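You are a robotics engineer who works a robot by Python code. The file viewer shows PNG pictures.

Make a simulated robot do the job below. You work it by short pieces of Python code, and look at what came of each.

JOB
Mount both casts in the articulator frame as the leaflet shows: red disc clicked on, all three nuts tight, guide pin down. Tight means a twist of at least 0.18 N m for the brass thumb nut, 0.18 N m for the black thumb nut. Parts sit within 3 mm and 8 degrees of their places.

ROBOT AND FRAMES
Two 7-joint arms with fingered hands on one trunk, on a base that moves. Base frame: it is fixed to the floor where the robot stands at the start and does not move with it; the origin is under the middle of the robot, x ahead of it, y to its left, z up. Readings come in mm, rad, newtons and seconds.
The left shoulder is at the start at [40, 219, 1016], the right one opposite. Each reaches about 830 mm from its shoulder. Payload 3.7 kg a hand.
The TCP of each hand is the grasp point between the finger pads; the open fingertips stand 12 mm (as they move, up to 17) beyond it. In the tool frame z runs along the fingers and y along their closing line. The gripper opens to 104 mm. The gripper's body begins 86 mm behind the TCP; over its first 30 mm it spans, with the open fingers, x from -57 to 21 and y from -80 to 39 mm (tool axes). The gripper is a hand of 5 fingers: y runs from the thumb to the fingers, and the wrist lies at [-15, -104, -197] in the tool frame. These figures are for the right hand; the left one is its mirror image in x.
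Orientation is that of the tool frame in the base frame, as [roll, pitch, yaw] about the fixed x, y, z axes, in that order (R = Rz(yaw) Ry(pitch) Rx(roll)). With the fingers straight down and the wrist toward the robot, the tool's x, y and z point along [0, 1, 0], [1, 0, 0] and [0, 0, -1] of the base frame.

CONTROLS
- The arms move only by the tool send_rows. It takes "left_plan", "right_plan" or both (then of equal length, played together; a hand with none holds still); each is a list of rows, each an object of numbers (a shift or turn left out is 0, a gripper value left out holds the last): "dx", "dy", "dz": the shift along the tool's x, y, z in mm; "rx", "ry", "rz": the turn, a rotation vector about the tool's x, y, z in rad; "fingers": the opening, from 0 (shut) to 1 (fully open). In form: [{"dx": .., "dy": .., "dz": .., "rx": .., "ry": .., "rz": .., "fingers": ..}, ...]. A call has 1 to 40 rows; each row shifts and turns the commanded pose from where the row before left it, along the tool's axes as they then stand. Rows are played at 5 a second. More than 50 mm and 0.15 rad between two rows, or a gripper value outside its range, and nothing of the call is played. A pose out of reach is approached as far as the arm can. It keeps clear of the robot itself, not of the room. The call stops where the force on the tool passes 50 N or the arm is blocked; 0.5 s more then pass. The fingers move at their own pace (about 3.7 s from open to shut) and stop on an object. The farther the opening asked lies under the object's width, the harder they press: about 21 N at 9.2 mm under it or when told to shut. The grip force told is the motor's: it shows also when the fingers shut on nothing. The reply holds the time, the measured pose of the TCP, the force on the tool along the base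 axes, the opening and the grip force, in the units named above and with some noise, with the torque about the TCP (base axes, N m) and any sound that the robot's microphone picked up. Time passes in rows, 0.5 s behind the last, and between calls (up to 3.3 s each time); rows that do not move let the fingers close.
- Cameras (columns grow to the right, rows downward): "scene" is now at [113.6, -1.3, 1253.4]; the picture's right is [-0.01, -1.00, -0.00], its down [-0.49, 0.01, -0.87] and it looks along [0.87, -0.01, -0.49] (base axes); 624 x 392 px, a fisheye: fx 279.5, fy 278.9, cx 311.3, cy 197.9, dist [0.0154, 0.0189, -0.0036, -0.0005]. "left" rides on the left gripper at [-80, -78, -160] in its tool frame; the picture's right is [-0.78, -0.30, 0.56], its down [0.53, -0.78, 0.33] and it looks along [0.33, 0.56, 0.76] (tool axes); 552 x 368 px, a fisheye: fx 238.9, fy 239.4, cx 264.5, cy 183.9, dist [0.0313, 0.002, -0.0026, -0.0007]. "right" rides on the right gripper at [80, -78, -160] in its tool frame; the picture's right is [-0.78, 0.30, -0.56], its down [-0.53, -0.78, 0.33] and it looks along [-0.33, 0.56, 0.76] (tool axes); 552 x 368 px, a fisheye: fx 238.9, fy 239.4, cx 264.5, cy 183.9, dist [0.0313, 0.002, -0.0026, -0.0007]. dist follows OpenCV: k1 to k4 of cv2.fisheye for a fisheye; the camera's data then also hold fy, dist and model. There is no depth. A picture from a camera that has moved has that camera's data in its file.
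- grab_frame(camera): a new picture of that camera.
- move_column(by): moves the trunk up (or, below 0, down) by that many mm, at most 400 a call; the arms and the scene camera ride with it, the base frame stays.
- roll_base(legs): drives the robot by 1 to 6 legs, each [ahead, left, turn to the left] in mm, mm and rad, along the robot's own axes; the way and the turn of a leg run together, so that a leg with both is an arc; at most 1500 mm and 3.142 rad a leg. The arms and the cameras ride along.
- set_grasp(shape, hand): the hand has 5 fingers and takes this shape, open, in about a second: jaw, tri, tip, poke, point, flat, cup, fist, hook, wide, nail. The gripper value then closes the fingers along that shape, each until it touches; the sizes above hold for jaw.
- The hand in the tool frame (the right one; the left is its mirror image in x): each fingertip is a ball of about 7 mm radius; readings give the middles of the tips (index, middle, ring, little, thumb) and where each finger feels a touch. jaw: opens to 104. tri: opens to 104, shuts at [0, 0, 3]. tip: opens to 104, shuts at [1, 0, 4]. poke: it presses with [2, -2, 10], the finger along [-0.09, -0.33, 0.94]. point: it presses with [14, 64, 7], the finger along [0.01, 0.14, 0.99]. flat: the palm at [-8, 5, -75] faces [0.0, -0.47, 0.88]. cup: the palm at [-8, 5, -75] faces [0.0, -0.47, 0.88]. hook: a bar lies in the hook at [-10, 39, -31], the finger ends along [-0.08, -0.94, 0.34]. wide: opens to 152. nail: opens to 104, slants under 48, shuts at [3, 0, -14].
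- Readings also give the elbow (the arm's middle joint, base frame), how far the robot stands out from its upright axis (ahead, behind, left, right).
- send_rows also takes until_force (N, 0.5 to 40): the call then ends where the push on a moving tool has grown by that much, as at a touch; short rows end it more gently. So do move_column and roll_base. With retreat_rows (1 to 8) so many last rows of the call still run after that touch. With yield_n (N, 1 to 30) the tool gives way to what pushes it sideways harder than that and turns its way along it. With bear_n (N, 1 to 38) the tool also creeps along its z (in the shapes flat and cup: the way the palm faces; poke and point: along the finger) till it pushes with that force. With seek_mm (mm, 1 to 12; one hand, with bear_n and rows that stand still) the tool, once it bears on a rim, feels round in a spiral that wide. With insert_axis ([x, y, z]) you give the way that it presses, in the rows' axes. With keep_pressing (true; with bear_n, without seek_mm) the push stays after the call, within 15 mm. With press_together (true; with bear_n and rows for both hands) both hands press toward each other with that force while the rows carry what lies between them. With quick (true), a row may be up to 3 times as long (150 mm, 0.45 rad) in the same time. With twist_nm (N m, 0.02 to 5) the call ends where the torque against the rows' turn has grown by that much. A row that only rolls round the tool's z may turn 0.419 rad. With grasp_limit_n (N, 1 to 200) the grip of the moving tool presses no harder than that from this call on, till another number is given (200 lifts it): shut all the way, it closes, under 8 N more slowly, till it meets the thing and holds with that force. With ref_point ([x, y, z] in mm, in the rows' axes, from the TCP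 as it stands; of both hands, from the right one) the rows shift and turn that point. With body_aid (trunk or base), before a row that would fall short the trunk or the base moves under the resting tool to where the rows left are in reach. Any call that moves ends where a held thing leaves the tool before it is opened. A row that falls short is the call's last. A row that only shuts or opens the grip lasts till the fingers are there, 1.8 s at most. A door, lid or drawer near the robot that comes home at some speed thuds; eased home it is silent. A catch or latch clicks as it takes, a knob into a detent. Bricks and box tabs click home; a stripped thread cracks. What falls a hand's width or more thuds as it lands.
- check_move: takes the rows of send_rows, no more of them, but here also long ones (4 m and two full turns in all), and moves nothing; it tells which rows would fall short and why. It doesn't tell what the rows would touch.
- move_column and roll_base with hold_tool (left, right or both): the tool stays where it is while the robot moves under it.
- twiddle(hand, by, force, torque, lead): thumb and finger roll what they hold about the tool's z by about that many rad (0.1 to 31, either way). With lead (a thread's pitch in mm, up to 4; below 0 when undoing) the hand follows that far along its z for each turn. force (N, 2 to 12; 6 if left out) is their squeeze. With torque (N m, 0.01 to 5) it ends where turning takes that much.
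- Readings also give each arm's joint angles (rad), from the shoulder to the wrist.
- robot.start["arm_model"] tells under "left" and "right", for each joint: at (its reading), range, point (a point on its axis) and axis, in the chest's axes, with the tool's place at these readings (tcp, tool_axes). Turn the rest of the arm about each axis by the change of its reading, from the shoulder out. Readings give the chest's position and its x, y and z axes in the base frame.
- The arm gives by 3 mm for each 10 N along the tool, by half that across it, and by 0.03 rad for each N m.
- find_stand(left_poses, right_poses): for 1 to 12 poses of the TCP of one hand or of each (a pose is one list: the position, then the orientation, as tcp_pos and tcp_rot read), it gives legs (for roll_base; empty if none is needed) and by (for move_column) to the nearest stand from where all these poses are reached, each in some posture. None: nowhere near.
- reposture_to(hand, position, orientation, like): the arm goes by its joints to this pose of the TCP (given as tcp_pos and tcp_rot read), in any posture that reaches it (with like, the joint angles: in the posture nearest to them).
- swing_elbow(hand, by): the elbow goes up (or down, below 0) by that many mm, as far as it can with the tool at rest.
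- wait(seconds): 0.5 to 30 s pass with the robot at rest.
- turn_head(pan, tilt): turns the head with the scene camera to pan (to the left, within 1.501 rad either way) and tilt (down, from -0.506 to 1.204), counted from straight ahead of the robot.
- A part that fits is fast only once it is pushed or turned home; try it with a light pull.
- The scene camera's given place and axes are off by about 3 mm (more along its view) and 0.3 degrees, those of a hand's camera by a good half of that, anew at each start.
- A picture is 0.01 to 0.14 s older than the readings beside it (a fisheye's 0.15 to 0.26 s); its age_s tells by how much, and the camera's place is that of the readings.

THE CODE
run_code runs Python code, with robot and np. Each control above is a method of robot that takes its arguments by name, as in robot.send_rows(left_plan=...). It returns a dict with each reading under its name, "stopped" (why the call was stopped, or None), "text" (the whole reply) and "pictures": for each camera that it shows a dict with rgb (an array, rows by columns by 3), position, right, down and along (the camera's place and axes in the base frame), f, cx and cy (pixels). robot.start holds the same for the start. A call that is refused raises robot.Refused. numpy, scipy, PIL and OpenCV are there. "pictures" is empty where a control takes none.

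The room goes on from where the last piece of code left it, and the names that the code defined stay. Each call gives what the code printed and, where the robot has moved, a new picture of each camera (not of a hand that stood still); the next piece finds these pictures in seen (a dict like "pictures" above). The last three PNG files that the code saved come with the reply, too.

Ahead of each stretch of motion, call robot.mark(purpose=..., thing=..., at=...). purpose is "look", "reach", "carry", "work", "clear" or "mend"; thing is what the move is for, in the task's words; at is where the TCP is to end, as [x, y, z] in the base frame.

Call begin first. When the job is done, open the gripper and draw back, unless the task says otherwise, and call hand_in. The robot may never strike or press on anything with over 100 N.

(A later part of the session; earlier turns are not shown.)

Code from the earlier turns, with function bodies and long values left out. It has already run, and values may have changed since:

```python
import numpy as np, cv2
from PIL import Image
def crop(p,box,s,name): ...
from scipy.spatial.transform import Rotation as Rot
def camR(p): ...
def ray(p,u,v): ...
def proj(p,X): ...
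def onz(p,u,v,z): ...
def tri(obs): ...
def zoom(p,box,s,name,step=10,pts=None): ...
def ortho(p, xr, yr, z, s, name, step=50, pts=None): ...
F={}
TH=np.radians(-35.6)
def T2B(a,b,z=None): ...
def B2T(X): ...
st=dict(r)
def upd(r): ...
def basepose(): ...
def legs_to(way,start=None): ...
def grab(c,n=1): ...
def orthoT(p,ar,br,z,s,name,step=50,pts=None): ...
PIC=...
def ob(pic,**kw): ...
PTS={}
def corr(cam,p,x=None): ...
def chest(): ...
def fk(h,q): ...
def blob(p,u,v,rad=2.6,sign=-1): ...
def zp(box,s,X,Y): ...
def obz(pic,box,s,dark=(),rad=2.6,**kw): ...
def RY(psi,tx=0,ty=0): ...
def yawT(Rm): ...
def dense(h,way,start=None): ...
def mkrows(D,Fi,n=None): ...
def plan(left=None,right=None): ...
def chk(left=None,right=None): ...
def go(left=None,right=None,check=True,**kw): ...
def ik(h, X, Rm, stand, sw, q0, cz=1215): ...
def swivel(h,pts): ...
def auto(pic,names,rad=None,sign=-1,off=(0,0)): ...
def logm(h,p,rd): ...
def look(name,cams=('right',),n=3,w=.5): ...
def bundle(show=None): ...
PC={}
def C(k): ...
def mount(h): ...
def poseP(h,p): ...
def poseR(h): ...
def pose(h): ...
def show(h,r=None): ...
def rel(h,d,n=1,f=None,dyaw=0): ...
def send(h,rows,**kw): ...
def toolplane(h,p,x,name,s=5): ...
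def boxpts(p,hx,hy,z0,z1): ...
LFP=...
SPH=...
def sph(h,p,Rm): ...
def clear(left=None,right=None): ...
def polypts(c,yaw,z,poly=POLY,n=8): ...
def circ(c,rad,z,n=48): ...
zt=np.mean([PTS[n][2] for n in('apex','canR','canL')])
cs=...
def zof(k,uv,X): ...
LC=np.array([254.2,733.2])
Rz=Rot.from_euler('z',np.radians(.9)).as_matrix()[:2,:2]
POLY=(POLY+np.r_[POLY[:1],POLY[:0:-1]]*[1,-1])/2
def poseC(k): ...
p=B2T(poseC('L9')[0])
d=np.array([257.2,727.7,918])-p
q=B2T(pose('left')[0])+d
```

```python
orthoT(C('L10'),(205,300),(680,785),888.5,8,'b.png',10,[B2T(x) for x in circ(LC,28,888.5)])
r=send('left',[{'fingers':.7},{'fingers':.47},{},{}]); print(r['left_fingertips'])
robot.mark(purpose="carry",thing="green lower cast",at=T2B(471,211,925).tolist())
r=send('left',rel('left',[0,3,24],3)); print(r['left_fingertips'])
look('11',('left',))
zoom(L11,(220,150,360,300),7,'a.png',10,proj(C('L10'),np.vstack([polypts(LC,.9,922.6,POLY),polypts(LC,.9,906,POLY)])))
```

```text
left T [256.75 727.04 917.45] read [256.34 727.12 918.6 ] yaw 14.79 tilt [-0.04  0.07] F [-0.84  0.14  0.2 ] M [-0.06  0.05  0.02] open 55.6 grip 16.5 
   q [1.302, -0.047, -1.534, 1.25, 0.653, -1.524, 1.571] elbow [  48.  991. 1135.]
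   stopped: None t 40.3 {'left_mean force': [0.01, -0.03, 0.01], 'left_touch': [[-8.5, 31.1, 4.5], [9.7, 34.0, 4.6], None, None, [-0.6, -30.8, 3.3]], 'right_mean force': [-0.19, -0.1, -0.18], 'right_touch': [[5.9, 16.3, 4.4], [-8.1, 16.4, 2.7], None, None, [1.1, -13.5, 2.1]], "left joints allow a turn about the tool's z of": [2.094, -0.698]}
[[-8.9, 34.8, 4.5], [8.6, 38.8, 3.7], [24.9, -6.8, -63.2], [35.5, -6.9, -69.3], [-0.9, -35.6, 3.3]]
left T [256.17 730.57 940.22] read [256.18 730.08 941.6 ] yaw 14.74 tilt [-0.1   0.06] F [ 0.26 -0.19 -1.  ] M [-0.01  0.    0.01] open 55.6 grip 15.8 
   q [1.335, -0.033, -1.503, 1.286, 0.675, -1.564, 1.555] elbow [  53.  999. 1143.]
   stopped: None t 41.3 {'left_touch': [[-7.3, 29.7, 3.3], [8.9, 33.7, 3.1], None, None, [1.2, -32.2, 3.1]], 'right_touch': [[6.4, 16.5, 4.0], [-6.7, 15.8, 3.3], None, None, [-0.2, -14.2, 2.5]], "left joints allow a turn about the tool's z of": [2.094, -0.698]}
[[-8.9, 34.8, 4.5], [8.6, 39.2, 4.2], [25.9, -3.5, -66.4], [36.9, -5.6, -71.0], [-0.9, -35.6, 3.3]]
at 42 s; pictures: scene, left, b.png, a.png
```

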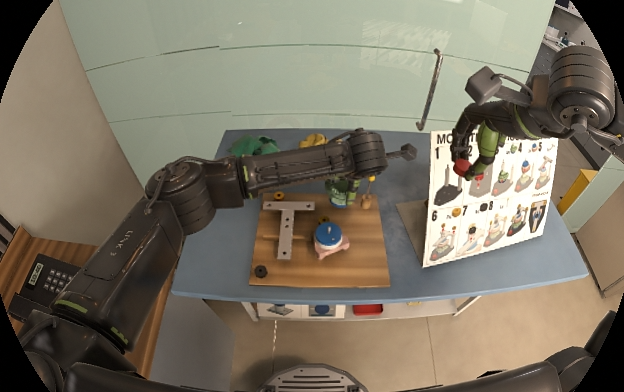

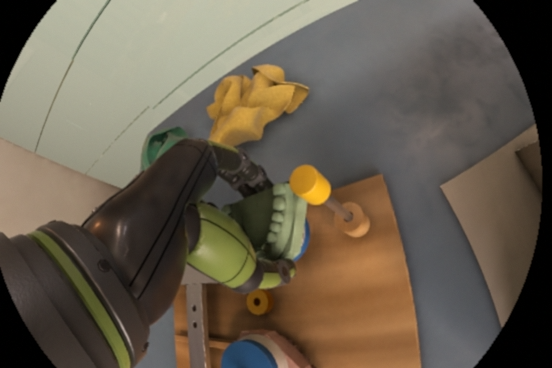

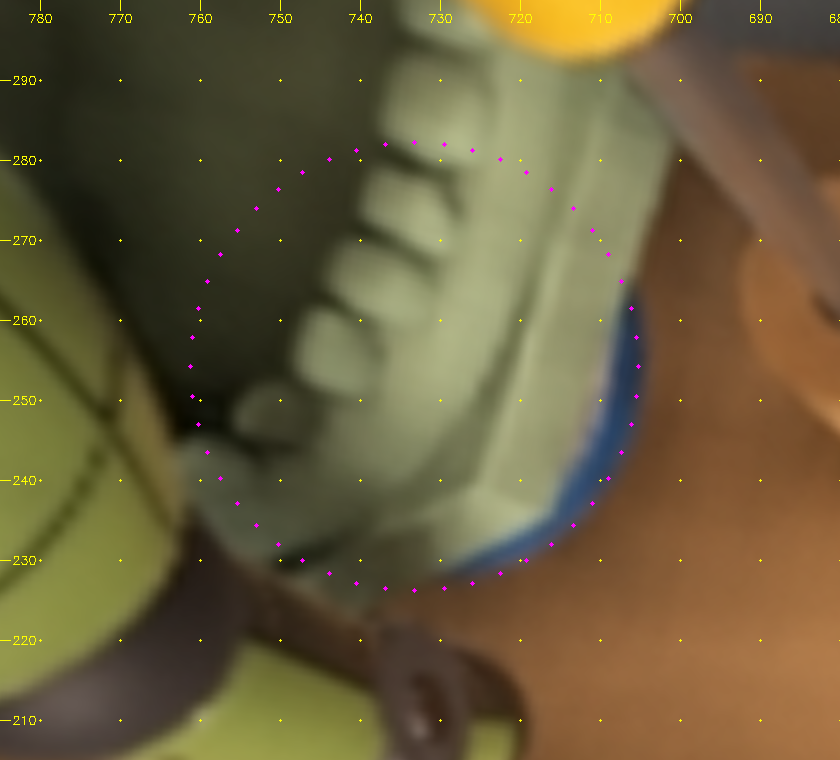

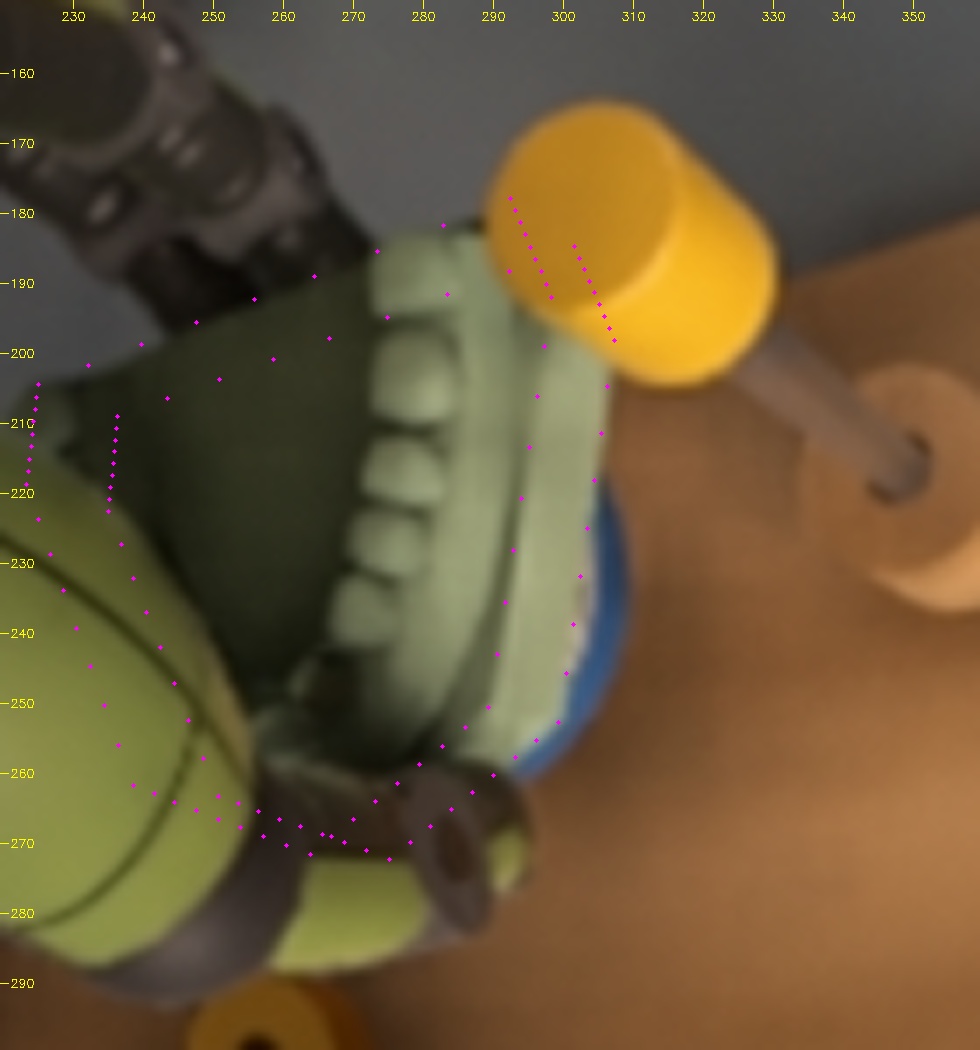

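```python
def armpts(h,q=None):
    c,Rc=chest(); p,Rm,pts=fk(h,st[h+'_joint angles'] if q is None else q); return pts@Rc.T+c-[0,0,1]
look('11',('right','scene'),w=0)
ap=armpts('left')
def ring(cam,X,rad,n=24):
    d=X-cam['position']; d/=np.linalg.norm(d); u=np.cross(d,[0,0,1.]); u/=np.linalg.norm(u); v=np.cross(d,u)
    return np.array([X+rad*(u*np.cos(t)+v*np.sin(t)) for t in np.arange(n)*2*np.pi/n])
def arings(cam): return np.vstack([ring(cam,ap[5],50),ring(cam,ap[3],55),ap[3:6]]+[ring(cam,ap[3]+(ap[5]-ap[3])*t,35) for t in (.35,.6,.8)])
zoom(S11,(130,120,430,270),4,'a.png',20,proj(C('S11'),arings(S11)))
zoom(R11,(0,0,300,200),4,'b.png',20,proj(C('R11'),arings(R11)))
def segd(Pn,A,B):
    d=B-A; t=np.clip((Pn-A)@d/(d@d),0,1); return np.linalg.norm(Pn-A-t[:,None]*d,axis=1).min()
GL=np.array([[695,b,z] for b in range(-8,500,10) for z in range(850,1550,10)],float)
for stand in [(300,-330,80),(400,-330,85),(450,-330,90),(500,-340,90)]:
    for sw in (0,25,50,80):
        q,c,pts=ik('left',(471,211,925),RY(14),stand,sw,np.array([1.,.3,-1,1.2,1.5,-1.5,-.3]))
        print(stand,sw,q,round(c,4),pts[1].round(),'leaf',round(segd(LFP,pts[1],pts[2])))
```

```text
(300, -330, 80) 0 [ 0.81 -0.28 -0.25  1.15  0.44 -1.51 -0.69] 0.0 [ 223.  -34. 1019.] leaf 63
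(300, -330, 80) 25 [ 0.91 -0.07 -0.61  1.15  0.77 -1.37 -0.49] 0.0 [ 171.    1. 1032.] leaf 46
(300, -330, 80) 50 [ 1.07  0.09 -0.98  1.15  1.09 -1.18 -0.34] 0.0 [ 130.   33. 1071.] leaf 27
(300, -330, 80) 80 [ 1.33  0.18 -1.47  1.15  1.48 -0.9  -0.24] 0.0 [ 109.   60. 1140.] leaf 12
(400, -330, 85) 0 [ 0.75 -0.19 -0.2   1.3   0.52 -1.65 -0.8 ] 0.0 [270. -48. 999.] leaf 73
(400, -330, 85) 25 [ 0.84  0.04 -0.55  1.3   0.86 -1.48 -0.59] 0.0 [ 205.  -20. 1014.] leaf 58
(400, -330, 85) 50 [ 1.01  0.23 -0.93  1.3   1.17 -1.25 -0.44] 0.0 [ 153.    8. 1058.] leaf 39
(400, -330, 85) 80 [ 1.31  0.34 -1.45  1.3   1.54 -0.93 -0.36] 0.0 [ 124.   35. 1136.] leaf 21
(450, -330, 90) 0 [ 0.76 -0.19 -0.19  1.28  0.56 -1.69 -0.88] 0.0 [ 294.  -58. 1001.] leaf 76
(450, -330, 90) 25 [ 0.85  0.04 -0.55  1.28  0.9  -1.51 -0.68] 0.0 [ 227.  -36. 1017.] leaf 64
(450, -330, 90) 50 [ 1.02  0.23 -0.93  1.28  1.22 -1.27 -0.55] 0.0 [ 175.  -13. 1060.] leaf 47
(450, -330, 90) 80 [ 1.31  0.34 -1.44  1.28  1.61 -0.95 -0.5 ] 0.0 [ 143.   10. 1136.] leaf 30
(500, -340, 90) 0 [ 0.77 -0.12 -0.12  1.29  0.59 -1.74 -0.96] 0.0 [ 321.  -63. 1001.] leaf 78
(500, -340, 90) 25 [ 0.84  0.12 -0.48  1.29  0.95 -1.55 -0.76] 0.0 [ 252.  -48. 1016.] leaf 69
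(500, -340, 90) 50 [ 1.    0.32 -0.87  1.29  1.28 -1.31 -0.64] 0.0 [ 197.  -31. 1059.] leaf 54
(500, -340, 90) 80 [ 1.3   0.44 -1.41  1.29  1.68 -0.98 -0.61] 0.0 [ 163.  -11. 1136.] leaf 37
at 42 s; pictures: a.png, b.png
```

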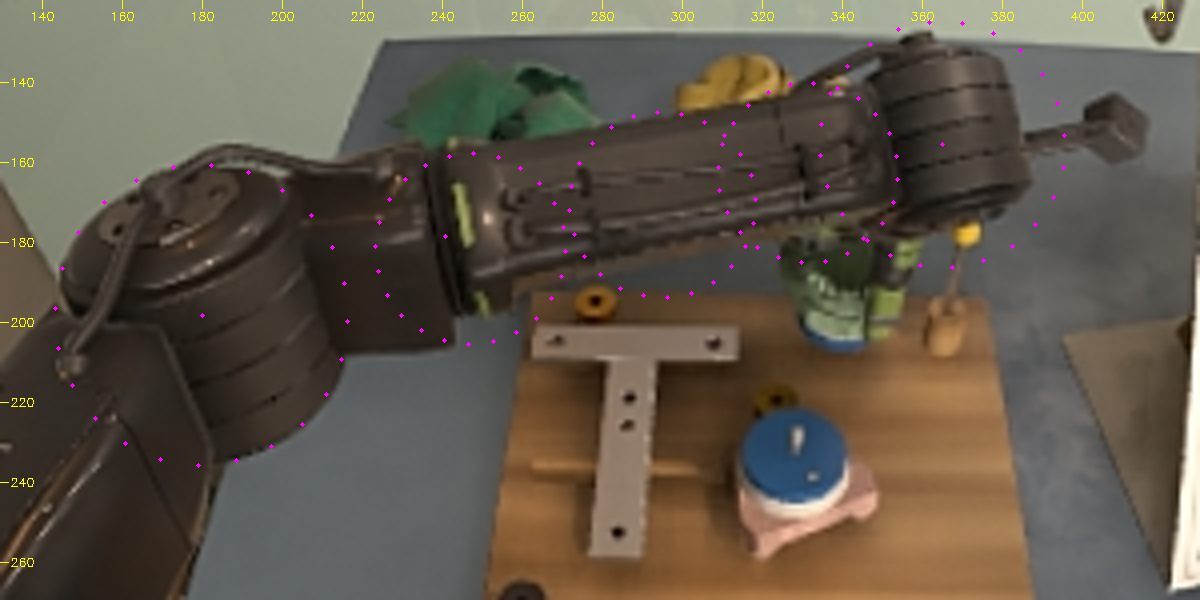

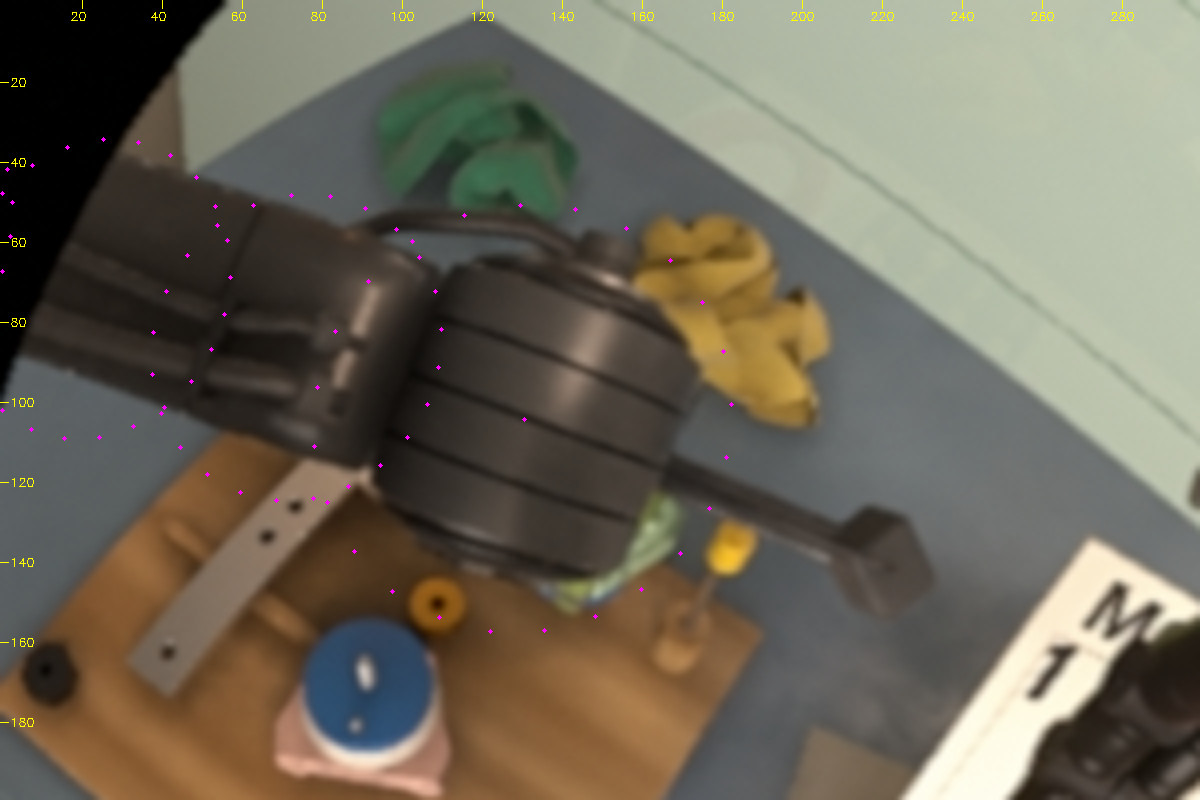

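```python
p10,R10=poseP('left',L10); CAST_T=R10.T@(T2B(254.2,732.6,888.5)-p10); CAST_R=R10.T@Rot.from_euler('z',TH+np.radians(.9)).as_matrix(); print(CAST_T)
wl=[((257,762,1010),None,110,.44),((200,860,1090),RY(-10),200),((100,950,1130),RY(-40),200)]
if clear(wl)>20:
    r=go(wl)
    robot.mark(purpose="carry",thing="red disc",at=T2B(399,216,906).tolist())
    lg=legs_to([(-320,-30,0),(0,-350,62),(300,-335,80)]); print(lg)
    r=upd(robot.roll_base(legs=lg)); print(r['stopped'],B2T(basepose()),np.degrees(basepose()[2]-TH))
    look('12',('scene','right','left')); show('left'); show('right')
    zoom(S12,(0,0,624,392),2,'a.png',50,proj(C('S12'),np.array([PTS[n] for n in F])))
```

```text
[ 5.91 -1.   28.85]
clearance {'hh': 63, 'left': 30, 'right': 66}
left T [ 100.32  949.41 1131.08] read [ 101.24  950.11 1132.5 ] yaw -39.85 tilt [ 0.06 -0.39] F [-0.69 -0.24 -1.3 ] M [ 0.05 -0.    0.  ] open 54.6 grip 19.5 
   q [1.484, 0.974, -1.019, 2.22, 1.499, -1.424, 0.534] elbow [ -66. 1277. 1210.]
   stopped: None t 45.4 {'left_touch': [[-8.0, 30.0, 3.0], [9.7, 33.7, 4.0], None, None, [0.5, -32.1, 3.8]], 'right_touch': [[5.4, 16.3, 3.7], [-7.2, 16.2, 3.1], None, None, [-0.1, -13.9, 1.7]], "left joints allow a turn about the tool's z of": [3.316, -2.967]}
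[[-29.85288165050713, -831.5321938789341, -0.015337213709981312], [115.01113207496431, -461.28445567063915, 1.0821041362364843], [112.31453048382892, -279.9217631553056, 0.3141592653589793]]
None [ 281.24 -352.46    0.75] 78.45724307578557
left T [ 227.66   64.64 1132.18] read [ 226.39   63.08 1132.5 ] yaw 37.79 tilt [ 0.1 -0.2] F [-0.19 -0.26 -1.7 ] M [-0.03 -0.01 -0.01] open 54.6 grip 20.2 
   q [1.484, 0.972, -1.021, 2.218, 1.497, -1.424, 0.534] elbow [-129.  -28. 1210.]
right T [ 597.27  -18.21 1170.69] read [ 596.03  -17.75 1169.  ] yaw 77.63 tilt [ 0.1  -0.09] F [-0.93 -0.42 -0.3 ] M [ 0.01  0.01 -0.01] open 25.4 grip 21.2 
   q [2.433, 1.159, -1.922, 2.292, -1.611, 1.408, -2.011] elbow [ 803. -319. 1322.]
at 56 s; pictures: scene, right, left, a.png
```

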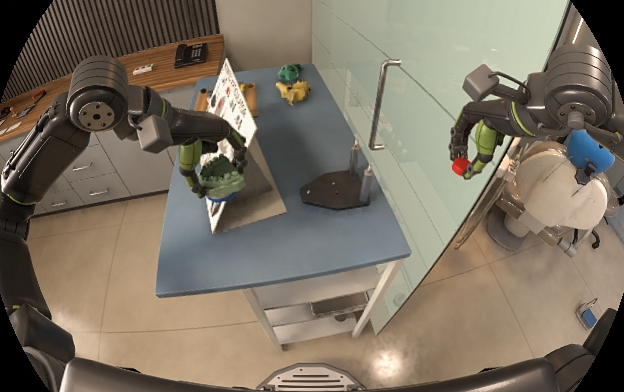

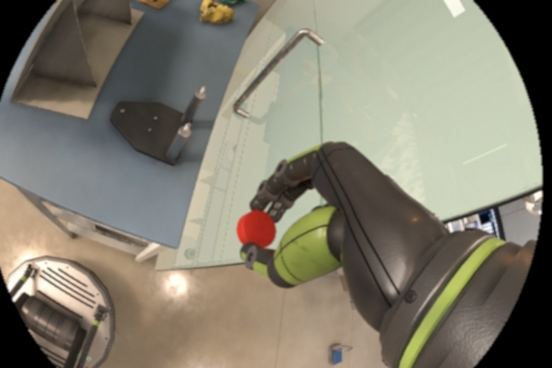

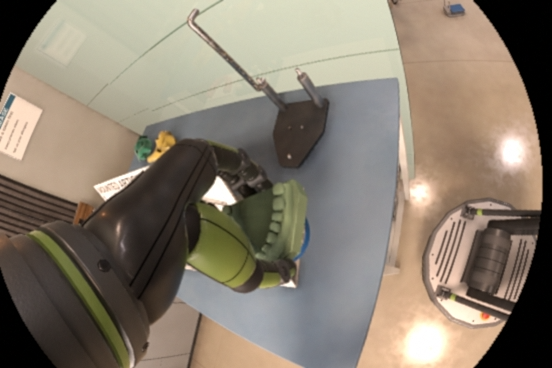

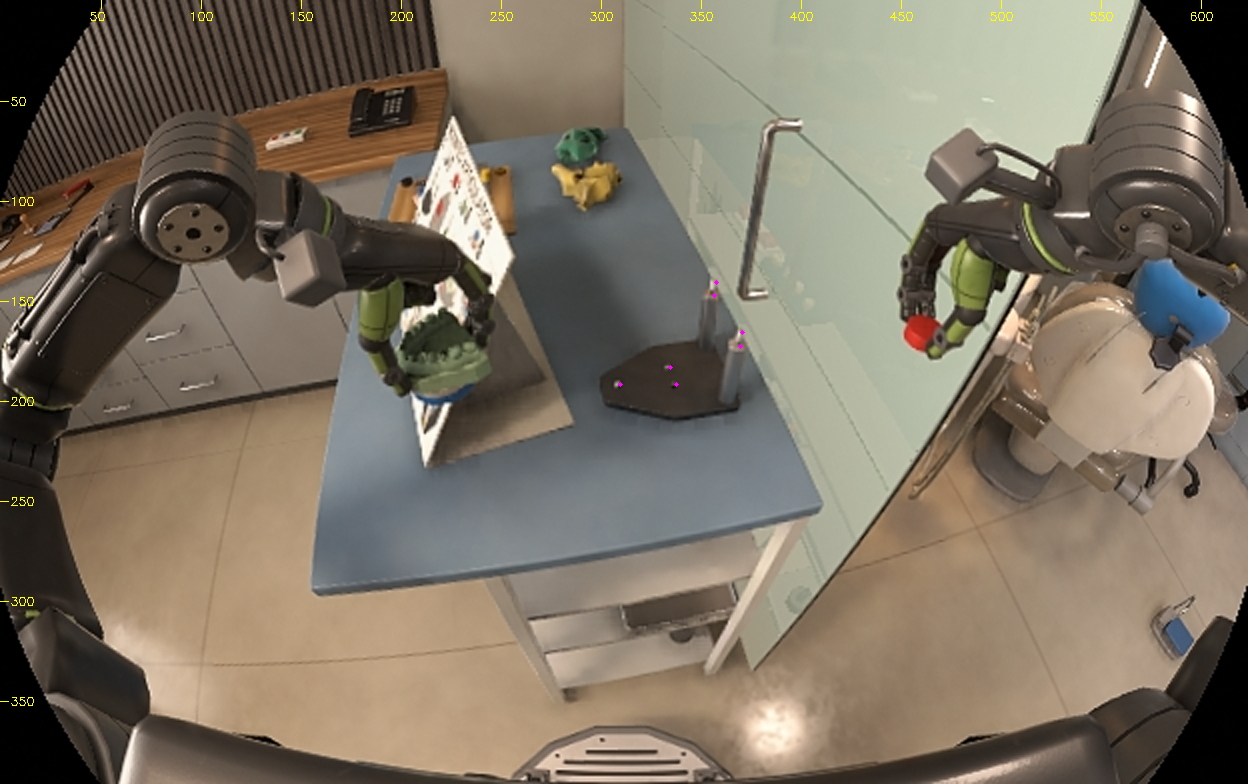

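```python
zoom(R12,(100,80,220,175),9,'a.png',10)
zoom(L12,(245,60,340,175),9,'b.png',10)
zoom(S12,(295,135,385,215),11,'c.png',10)
```

```text
at 56 s; pictures: a.png, b.png, c.png
```

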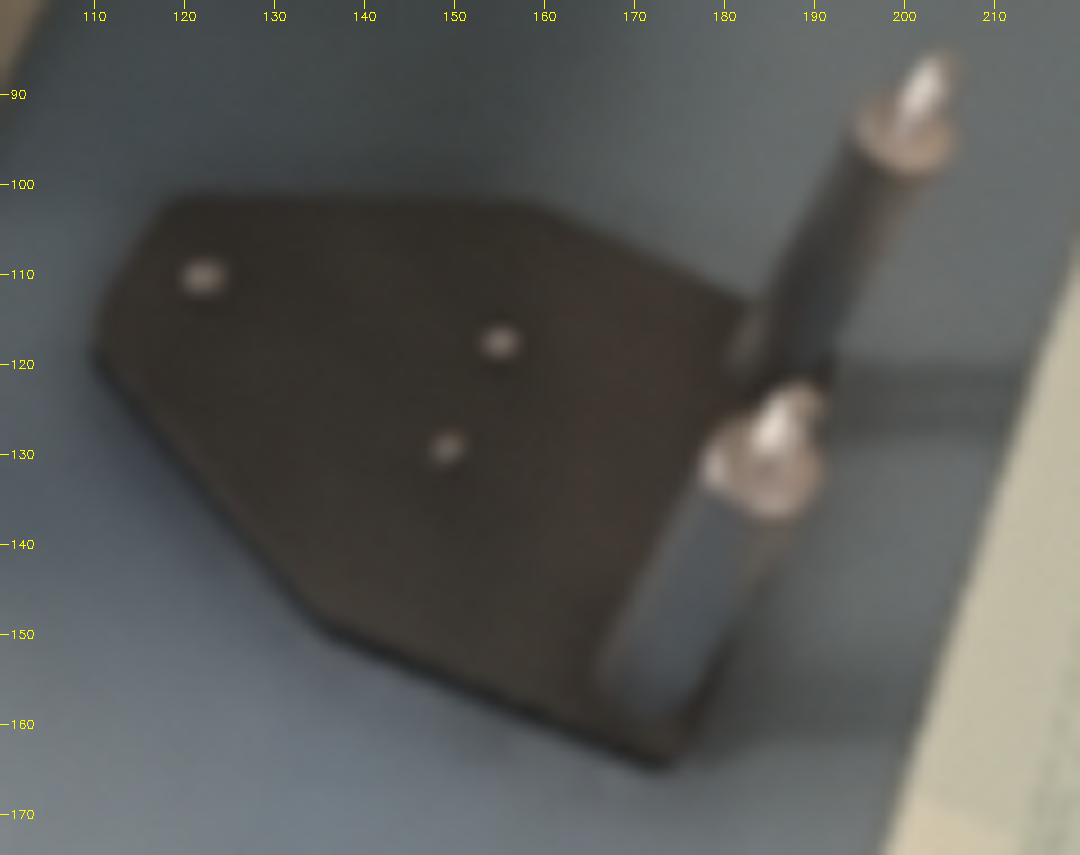

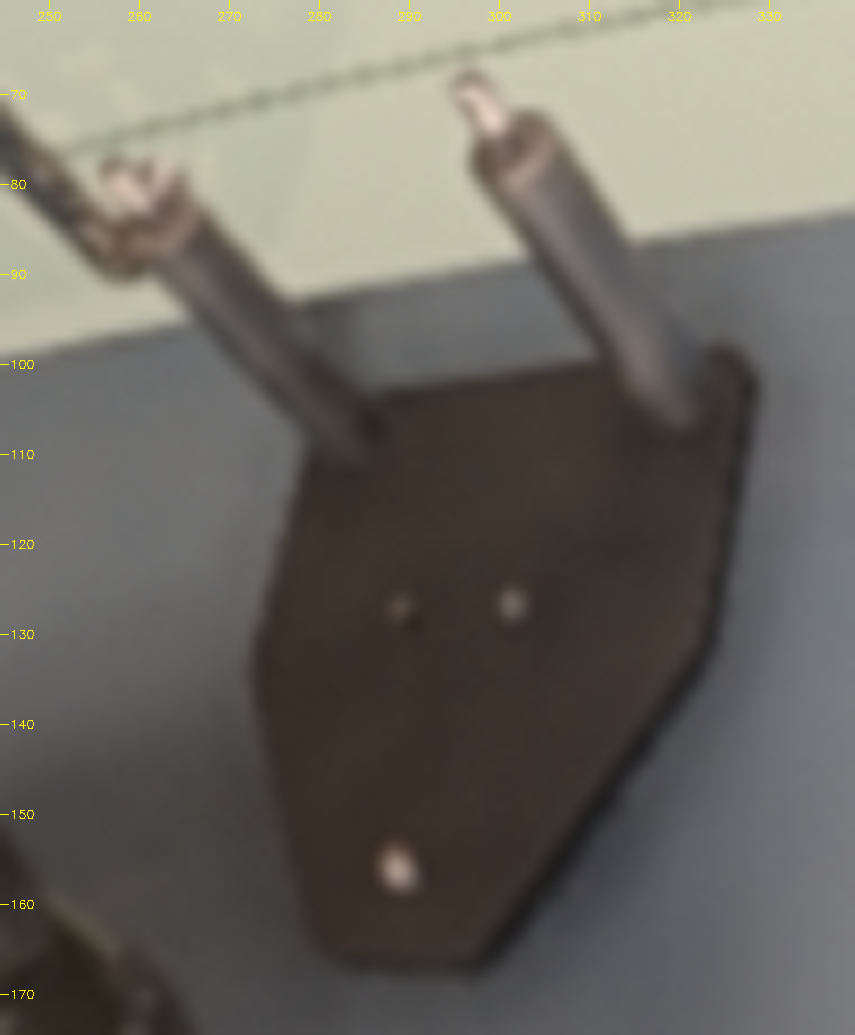

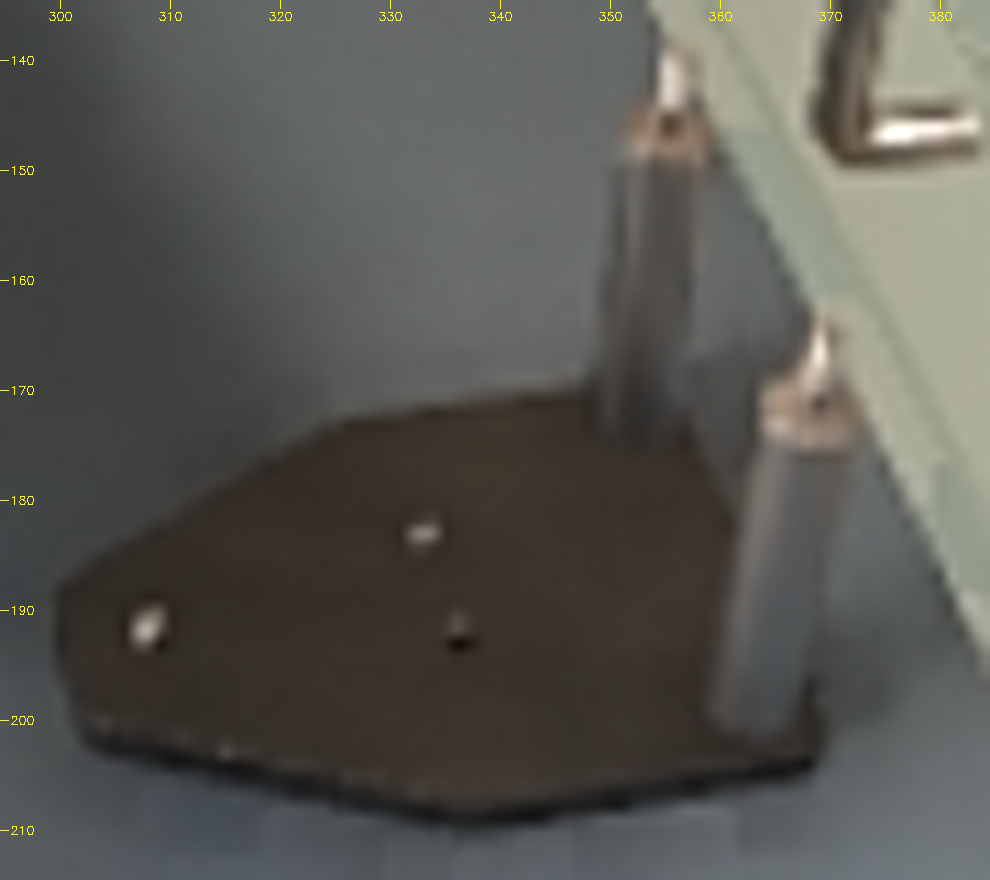

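```python
class _All:
    def __contains__(s,k): return True
STALE=_All()
obz('R12',(100,80),9,snap=(203,275),pinL=(500,341),pinR=(448,447),postL=(904,135),postR=(762,466),studL=(937,66),studR=(798,400))
obz('L12',(245,60),9,snap=(396,864),pinL=(400,607),pinR=(511,602),postR=(513,149),postL=(158,215),studR=(468,85),studL=(112,167))
obz('S12',(295,135),11,snap=(149,618),pinL=(424,531),pinR=(460,622),postL=(668,132),postR=(811,413),studL=(678,52),studR=(826,323))
bundle(list(F))
def standT(): b=basepose(); return (*B2T(b[:2]),np.degrees(b[2]-TH))
def clear(left=None,right=None,sw={}):
    ds={h:(dense(h,w)[0] if w else np.r_[pose(h)[0],Rot.from_matrix(pose(h)[1]).as_quat()][None]) for h,w in (('left',left),('right',right))}
    o={}; q={h:np.array(st[h+'_joint angles']) for h in ds}; sw0={h:sw.get(h,swivel(h,fk(h,q[h])[2])) for h in ds}
    def mn(k,v,s): 
        if v<o.get(k,(1e9,))[0]: o[k]=(round(v),round(float(s),2))
    for s in np.linspace(0,1,40):
        X={};rad={}
        for h,D in ds.items():
            i=int(s*(len(D)-1)); Rm=Rot.from_quat(D[i,3:]).as_matrix(); q[h],c,pts=ik(h,B2T(D[i,:3]),Rm,standT(),sw0[h],q[h],st['chest position'][2])
            X[h]=np.vstack([sph(h,D[i,:3],Rm)]+[pts[1]+(pts[2]-pts[1])*t for t in np.linspace(0,.9,12)]); rad[h]=np.r_[SPH[:,3],55,45,42,[31]*9]
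            mn(h+'-leaf',(np.linalg.norm(X[h][:,None]-LFP,axis=2)-rad[h][:,None]).min(),s); mn(h+'-glass',(np.linalg.norm(X[h][:,None]-GL,axis=2)-rad[h][:,None]).min(),s)
        mn('hh',(np.linalg.norm(X['left'][:,None]-X['right'],axis=2)-rad['right']-rad['left'][:,None]).min(),s)
    print('clearance',o,'swivel',{k:round(v) for k,v in sw0.items()}); return min(v[0] for v in o.values())
SPH[9,3]=47
wr=[((470,90,1090),RY(108),200),((415,200,1000),RY(115),180),((412,240,935),None,110)]
if clear(None,wr)>20:
    r=go(None,wr)
    look('13',('right','left','scene'))
    zoom(R13,(190,150,340,300),7,'a.png',10)
    zoom(L13,(230,120,320,190),10,'b.png',10)
```

```text
scene [ 1.18  0.32 -3.46] [-0.03  0.07  0.02]
left [ 0.12  0.89 -0.45] [-0.09  0.18  0.05]
right [-0.17 -0.48  0.73] [-0.06  0.07  0.09]
{'L': [0.0, 0.3, 0.0], 'L12': [0.0, -0.2, 0.2], 'L3': [-0.4, 1.5, 0.7], 'L4': [1.0, -0.1, 0.2], 'L6': [0.2, -0.0, -0.2], 'L9': [-0.6, -0.3, -1.3], 'R': [0.7, -0.0, -0.0], 'R12': [-0.6, -0.5, 0.2], 'R3': [0.4, -0.3, -0.1], 'R4': [1.0, 0.5, -1.4], 'R5': [-1.0, -0.1, 1.0], 'R6': [0.8, 0.6, 0.1], 'R7': [-1.5, -0.2, -0.3], 'R8': [0.4, -0.3, 1.2], 'R9': [-0.4, -0.2, -0.3], 'S': [0.6, 0.2, 0.6], 'S12': [1.0, 0.9, 0.3], 'S3': [-0.7, -0.8, -0.3], 'S4': [0.1, 0.1, -0.8], 'S6': [-0.3, -0.1, -0.4]}
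postL [531.87 264.42 988.39] sd [0.89 0.86 1.47] err {'S': 0.4, 'L': 0.1, 'R': 0.3, 'L3': 0.2, 'R3': 0.3, 'R5': 0.4, 'R12': 0.4, 'L12': 0.9, 'S12': 0.3}
postR [531.35 168.18 988.5 ] sd [0.88 0.83 1.47] err {'S': 0.6, 'L': 0.3, 'R': 0.1, 'L3': 0.2, 'R3': 0.1, 'R5': 0.2, 'R12': 0.1, 'L12': 0.2, 'S12': 0.4}
pinL [469.33 232.23 901.37] sd [0.91 0.89 1.65] err {'S': 0.3, 'L': 0.4, 'R': 0.1, 'L3': 0.2, 'R3': 0.1, 'R12': 0.1, 'L12': 0.3, 'S12': 0.4}
pinR [469.38 200.16 901.62] sd [0.9  0.88 1.63] err {'S': 0.1, 'L': 0.3, 'R': 0.1, 'L3': 0.3, 'R3': 0.1, 'R12': 0.2, 'L12': 0.3, 'S12': 0.0}
snap [399.26 216.43 900.67] sd [0.83 0.89 1.56] err {'S': 0.6, 'L': 0.1, 'R': 0.0, 'L3': 0.1, 'R3': 0.1, 'R5': 0.9, 'R12': 0.2, 'L12': 0.1, 'S12': 0.2}
studL [ 531.47  264.17 1010.01] sd [0.92 0.87 1.45] err {'S': 0.3, 'L': 0.2, 'R': 0.3, 'R5': 0.3, 'R12': 0.4, 'L12': 0.1, 'S12': 0.3}
studR [ 530.74  168.13 1011.34] sd [0.92 0.83 1.46] err {'S': 0.1, 'L': 0.2, 'R': 0.3, 'R5': 0.5, 'R12': 0.3, 'L12': 0.5, 'S12': 0.6}
clearance {'left-leaf': (55, 1.0), 'left-glass': (409, 0.0), 'right-leaf': (79, 0.92), 'right-glass': (23, 0.9), 'hh': (68, 0.74)} swivel {'left': 73, 'right': 94}
right T [413.61 238.73 935.68] read [413.02 240.11 935.6 ] yaw 115.18 tilt [-0.14 -0.06] F [-0.12  0.16  0.6 ] M [0. 0. 0.] open 25.0 grip 21.1 
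   q [1.628, 0.298, -1.953, 1.276, -1.712, 0.632, -2.653] elbow [ 641.  -70. 1227.]
   stopped: None t 59.9 {'left_touch': [[-7.7, 30.4, 3.0], [8.8, 33.6, 4.3], None, None, [1.2, -32.1, 3.4]], 'right_touch': [[6.3, 15.7, 4.1], [-5.4, 15.8, 3.2], None, None, [0.5, -14.9, 1.9]], "right joints allow a turn about the tool's z of": [1.92, 0.0]}
at 60 s; pictures: scene, right, a.png, b.png
```

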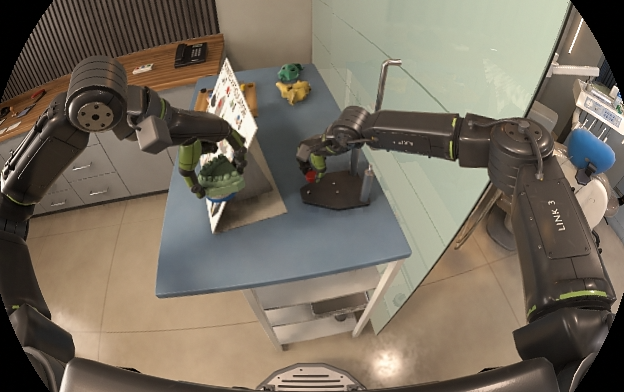

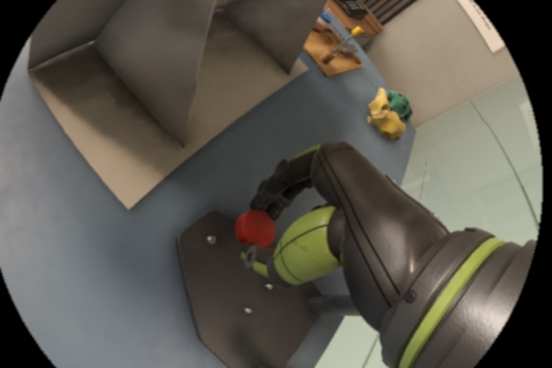

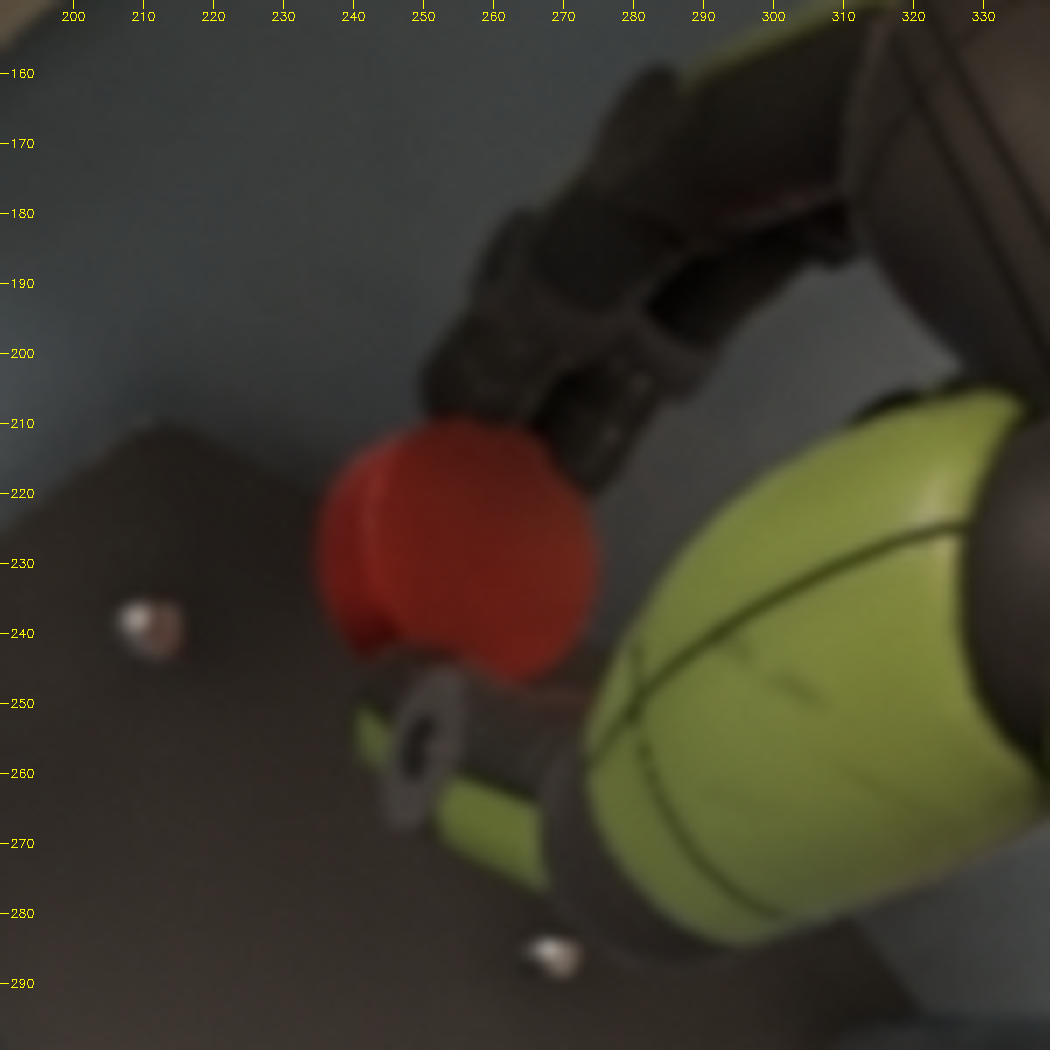

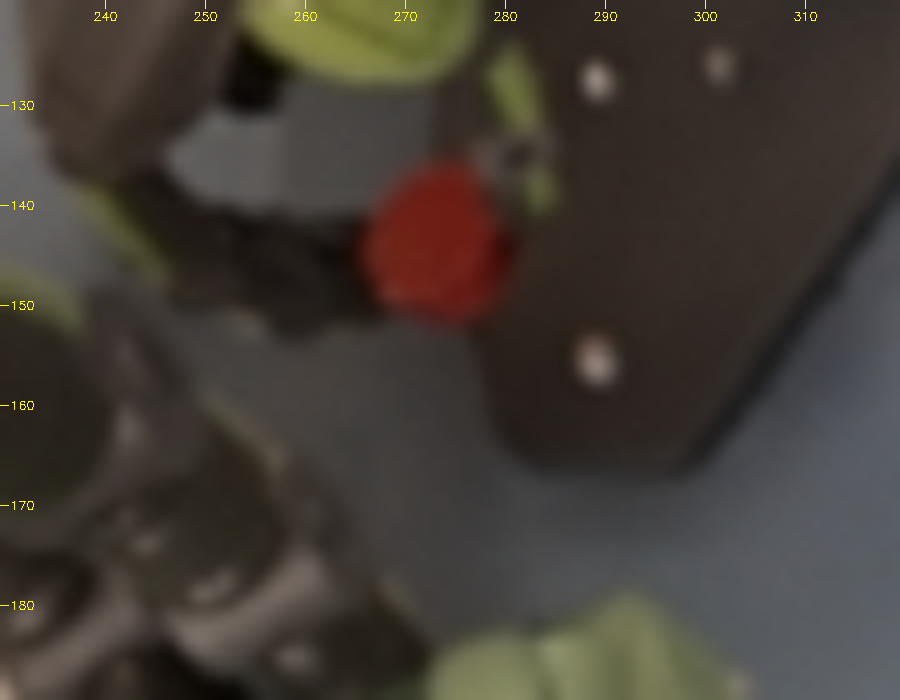

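```python
def gain(p,g=.6):
    q=dict(p); q['rgb']=(255*(p['rgb']/255.)**g).astype(np.uint8); return q
p0,Rm=poseP('right',R13); print(B2T(p0), st['right_fingertips'])
a=orthoT(gain(C('R13')),(380,440),(200,270),p0[2]-1.5,9,None,10); b=orthoT(gain(C('R13')),(380,440),(200,270),901,9,None,10)
Image.fromarray(np.hstack([a,b])).save('a.png')
zoom(gain(R13),(170,200,340,368),6,'b.png',10)
zoom(gain(S13),(295,155,355,215),15,'c.png',10)
```

```text
[413.76 238.58 935.25] [[7.6, 20.1, 3.9], [-7.3, 20.6, 3.2], [-25.1, -4.7, -66.2], [-37.7, -5.4, -69.1], [0.3, -18.8, 1.6]]
at 60 s; pictures: a.png, b.png, c.png
```

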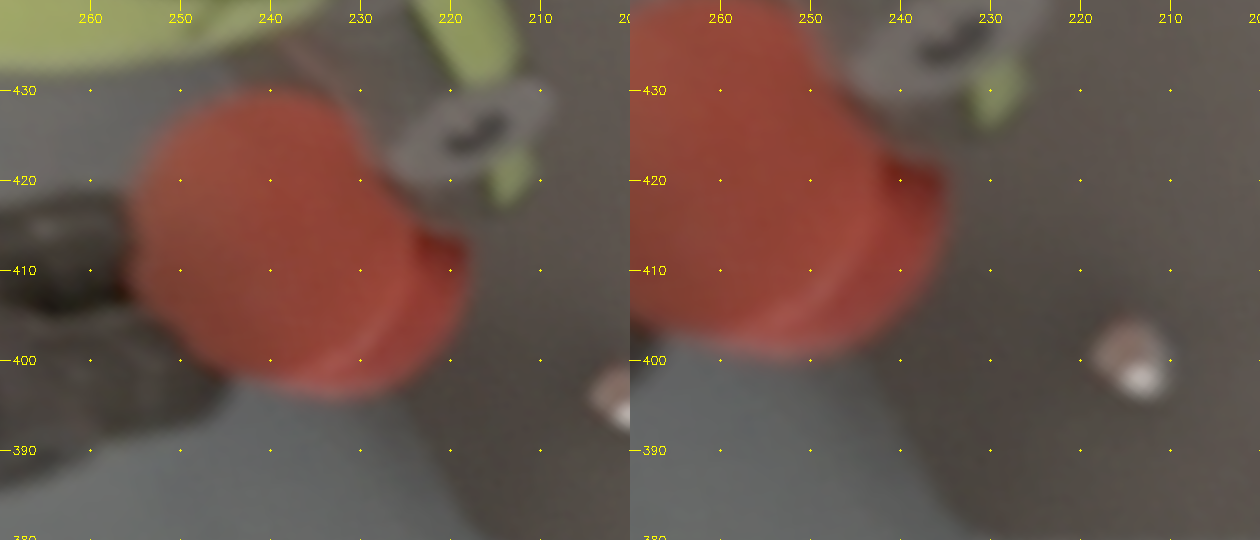

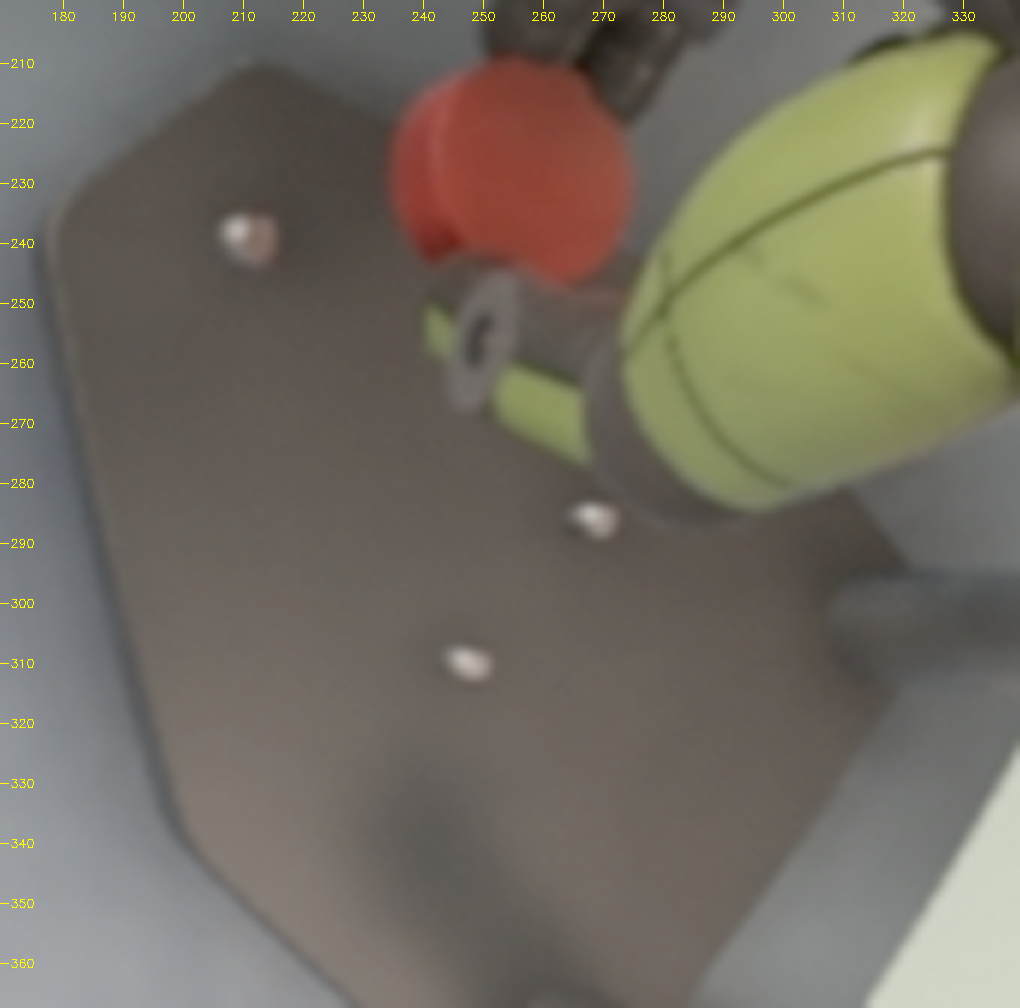

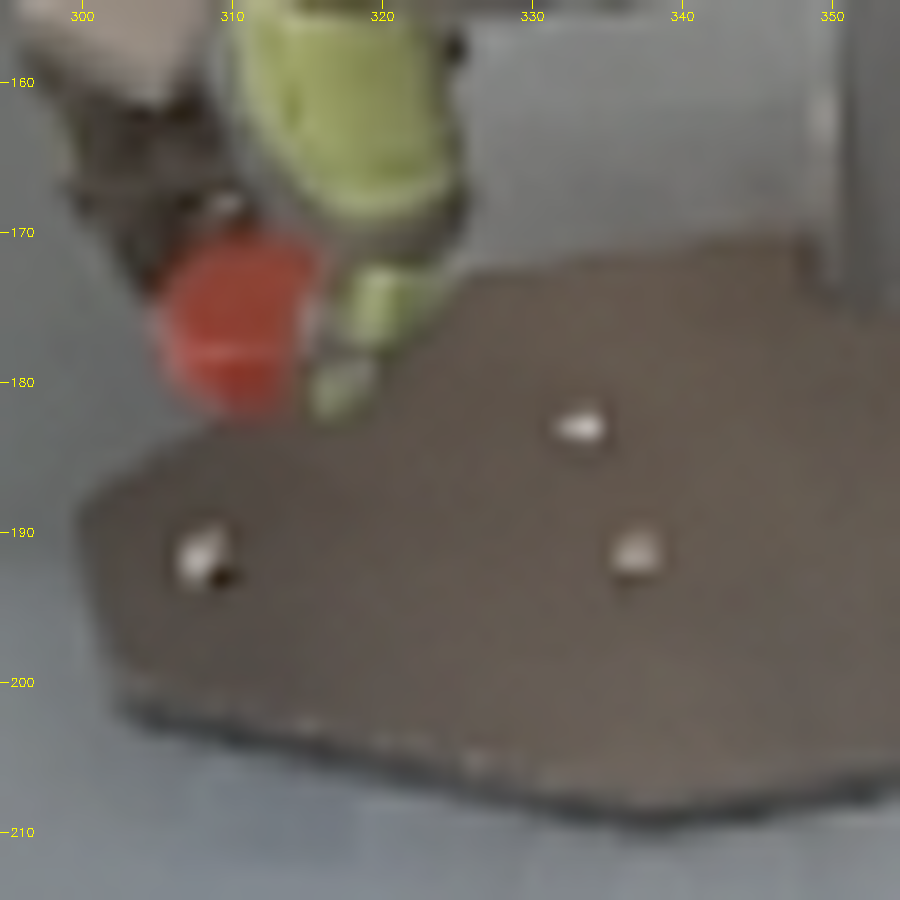

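```python
ob('R13',d13=tuple(proj(C('R13'),T2B(413.8,239.9,p0[2]-1.5))),snap=tuple(proj(C('R13'),T2B(400.8,214.9,901))))
obz('R13',(170,200),6,pinL=(603,521),pinR=(476,665))
obz('L13',(230,120),10,d13=(430,240),snap=(594,357),pinL=(595,78),pinR=(718,63))
obz('S13',(295,155),15,d13=(239,292),snap=(207,547),pinL=(581,425),pinR=(636,549))
bundle(['d13','snap','pinL','pinR'])
d=B2T(PTS['snap'])-B2T(PTS['d13']); print(d, B2T(poseC('R13')[0]))
```

```text
scene [ 1.61  0.38 -3.03] [-0.04  0.11  0.03]
left [ 0.29  0.57 -0.5 ] [-0.06  0.18  0.05]
right [-0.15 -0.86  1.11] [-0.07  0.08  0.07]
{'L': [0.1, 0.4, 0.1], 'L12': [0.1, -0.1, 0.3], 'L13': [-0.4, -0.8, -0.4], 'L3': [-0.4, 1.6, 0.8], 'L4': [1.1, -0.1, 0.3], 'L6': [0.2, -0.0, -0.2], 'L9': [-0.5, -0.2, -1.3], 'R': [0.8, 0.2, -0.1], 'R12': [-0.7, -0.2, 0.1], 'R13': [-0.3, -1.3, 0.5], 'R3': [0.5, -0.3, -0.1], 'R4': [1.1, 0.7, -1.4], 'R5': [-1.1, -0.0, 0.9], 'R6': [0.8, 0.5, 0.0], 'R7': [-1.5, -0.3, -0.3], 'R8': [0.4, -0.3, 1.2], 'R9': [-0.3, -0.1, -0.3], 'S': [0.3, 0.0, 0.5], 'S12': [0.7, 0.8, 0.3], 'S13': [1.2, 0.7, 0.2], 'S3': [-0.9, -1.0, -0.4], 'S4': [-0.1, -0.1, -0.8], 'S6': [-0.5, -0.3, -0.4]}
pinL [469.65 231.93 901.42] sd [0.81 0.73 1.53] err {'S': 0.3, 'L': 0.4, 'R': 0.1, 'L3': 0.2, 'R3': 0.1, 'R12': 0.1, 'L12': 0.3, 'S12': 0.4, 'R13': 0.2, 'L13': 0.2, 'S13': 0.3}
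pinR [469.59 199.93 901.77] sd [0.79 0.72 1.51] err {'S': 0.1, 'L': 0.2, 'R': 0.1, 'L3': 0.3, 'R3': 0.1, 'R12': 0.2, 'L12': 0.3, 'S12': 0.0, 'R13': 0.2, 'L13': 0.3, 'S13': 0.4}
snap [399.45 216.1  900.83] sd [0.69 0.74 1.46] err {'S': 0.5, 'L': 0.1, 'R': 0.1, 'L3': 0.0, 'R3': 0.1, 'R5': 0.9, 'R12': 0.1, 'L12': 0.0, 'S12': 0.2, 'R13': 0.2, 'L13': 0.2, 'S13': 0.0}
d13 [411.71 240.11 935.07] sd [1.78 1.3  2.89] err {'R13': 0.2, 'L13': 0.4, 'S13': 0.7}
[-12.27 -24.01 -34.23] [412.47 239.39 935.08]
at 60 s; pictures: none, as the robot has not moved
```

```python
p=B2T(pose('right')[0]); q=p+[-12.5,-24.4,-19]
r=go(None,[(q+[0,0,5],None,60),(q,None,30)])
look('14',('right',))
p0,Rm=poseP('right',R14); print(B2T(p0))
a=orthoT(gain(C('R14')),(375,485),(180,250),p0[2]-1,9,None,10); b=orthoT(gain(C('R14')),(375,485),(180,250),901.6,9,None,10)
Image.fromarray(np.hstack([a,b])).save('a.png')
```

```text
right T [400.83 216.91 917.23] read [400.45 216.96 914.8 ] yaw 115.19 tilt [-0.11  0.01] F [ 0.78 -0.06 -0.3 ] M [-0.01  0.    0.01] open 25.0 grip 21.2 
   q [1.62, 0.312, -1.991, 1.384, -1.862, 0.613, -2.471] elbow [ 647.  -72. 1225.]
   stopped: None t 61.9 {'left_touch': [[-7.5, 29.7, 4.0], [9.6, 33.9, 3.9], None, None, [-0.2, -31.9, 2.9]], 'right_touch': [[7.6, 16.1, 3.6], [-5.4, 15.8, 2.8], None, None, [0.9, -15.0, 2.2]], "right joints allow a turn about the tool's z of": [1.92, -0.175]}
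[400.88 217.01 917.45]
at 62 s; pictures: scene, right, a.png
```

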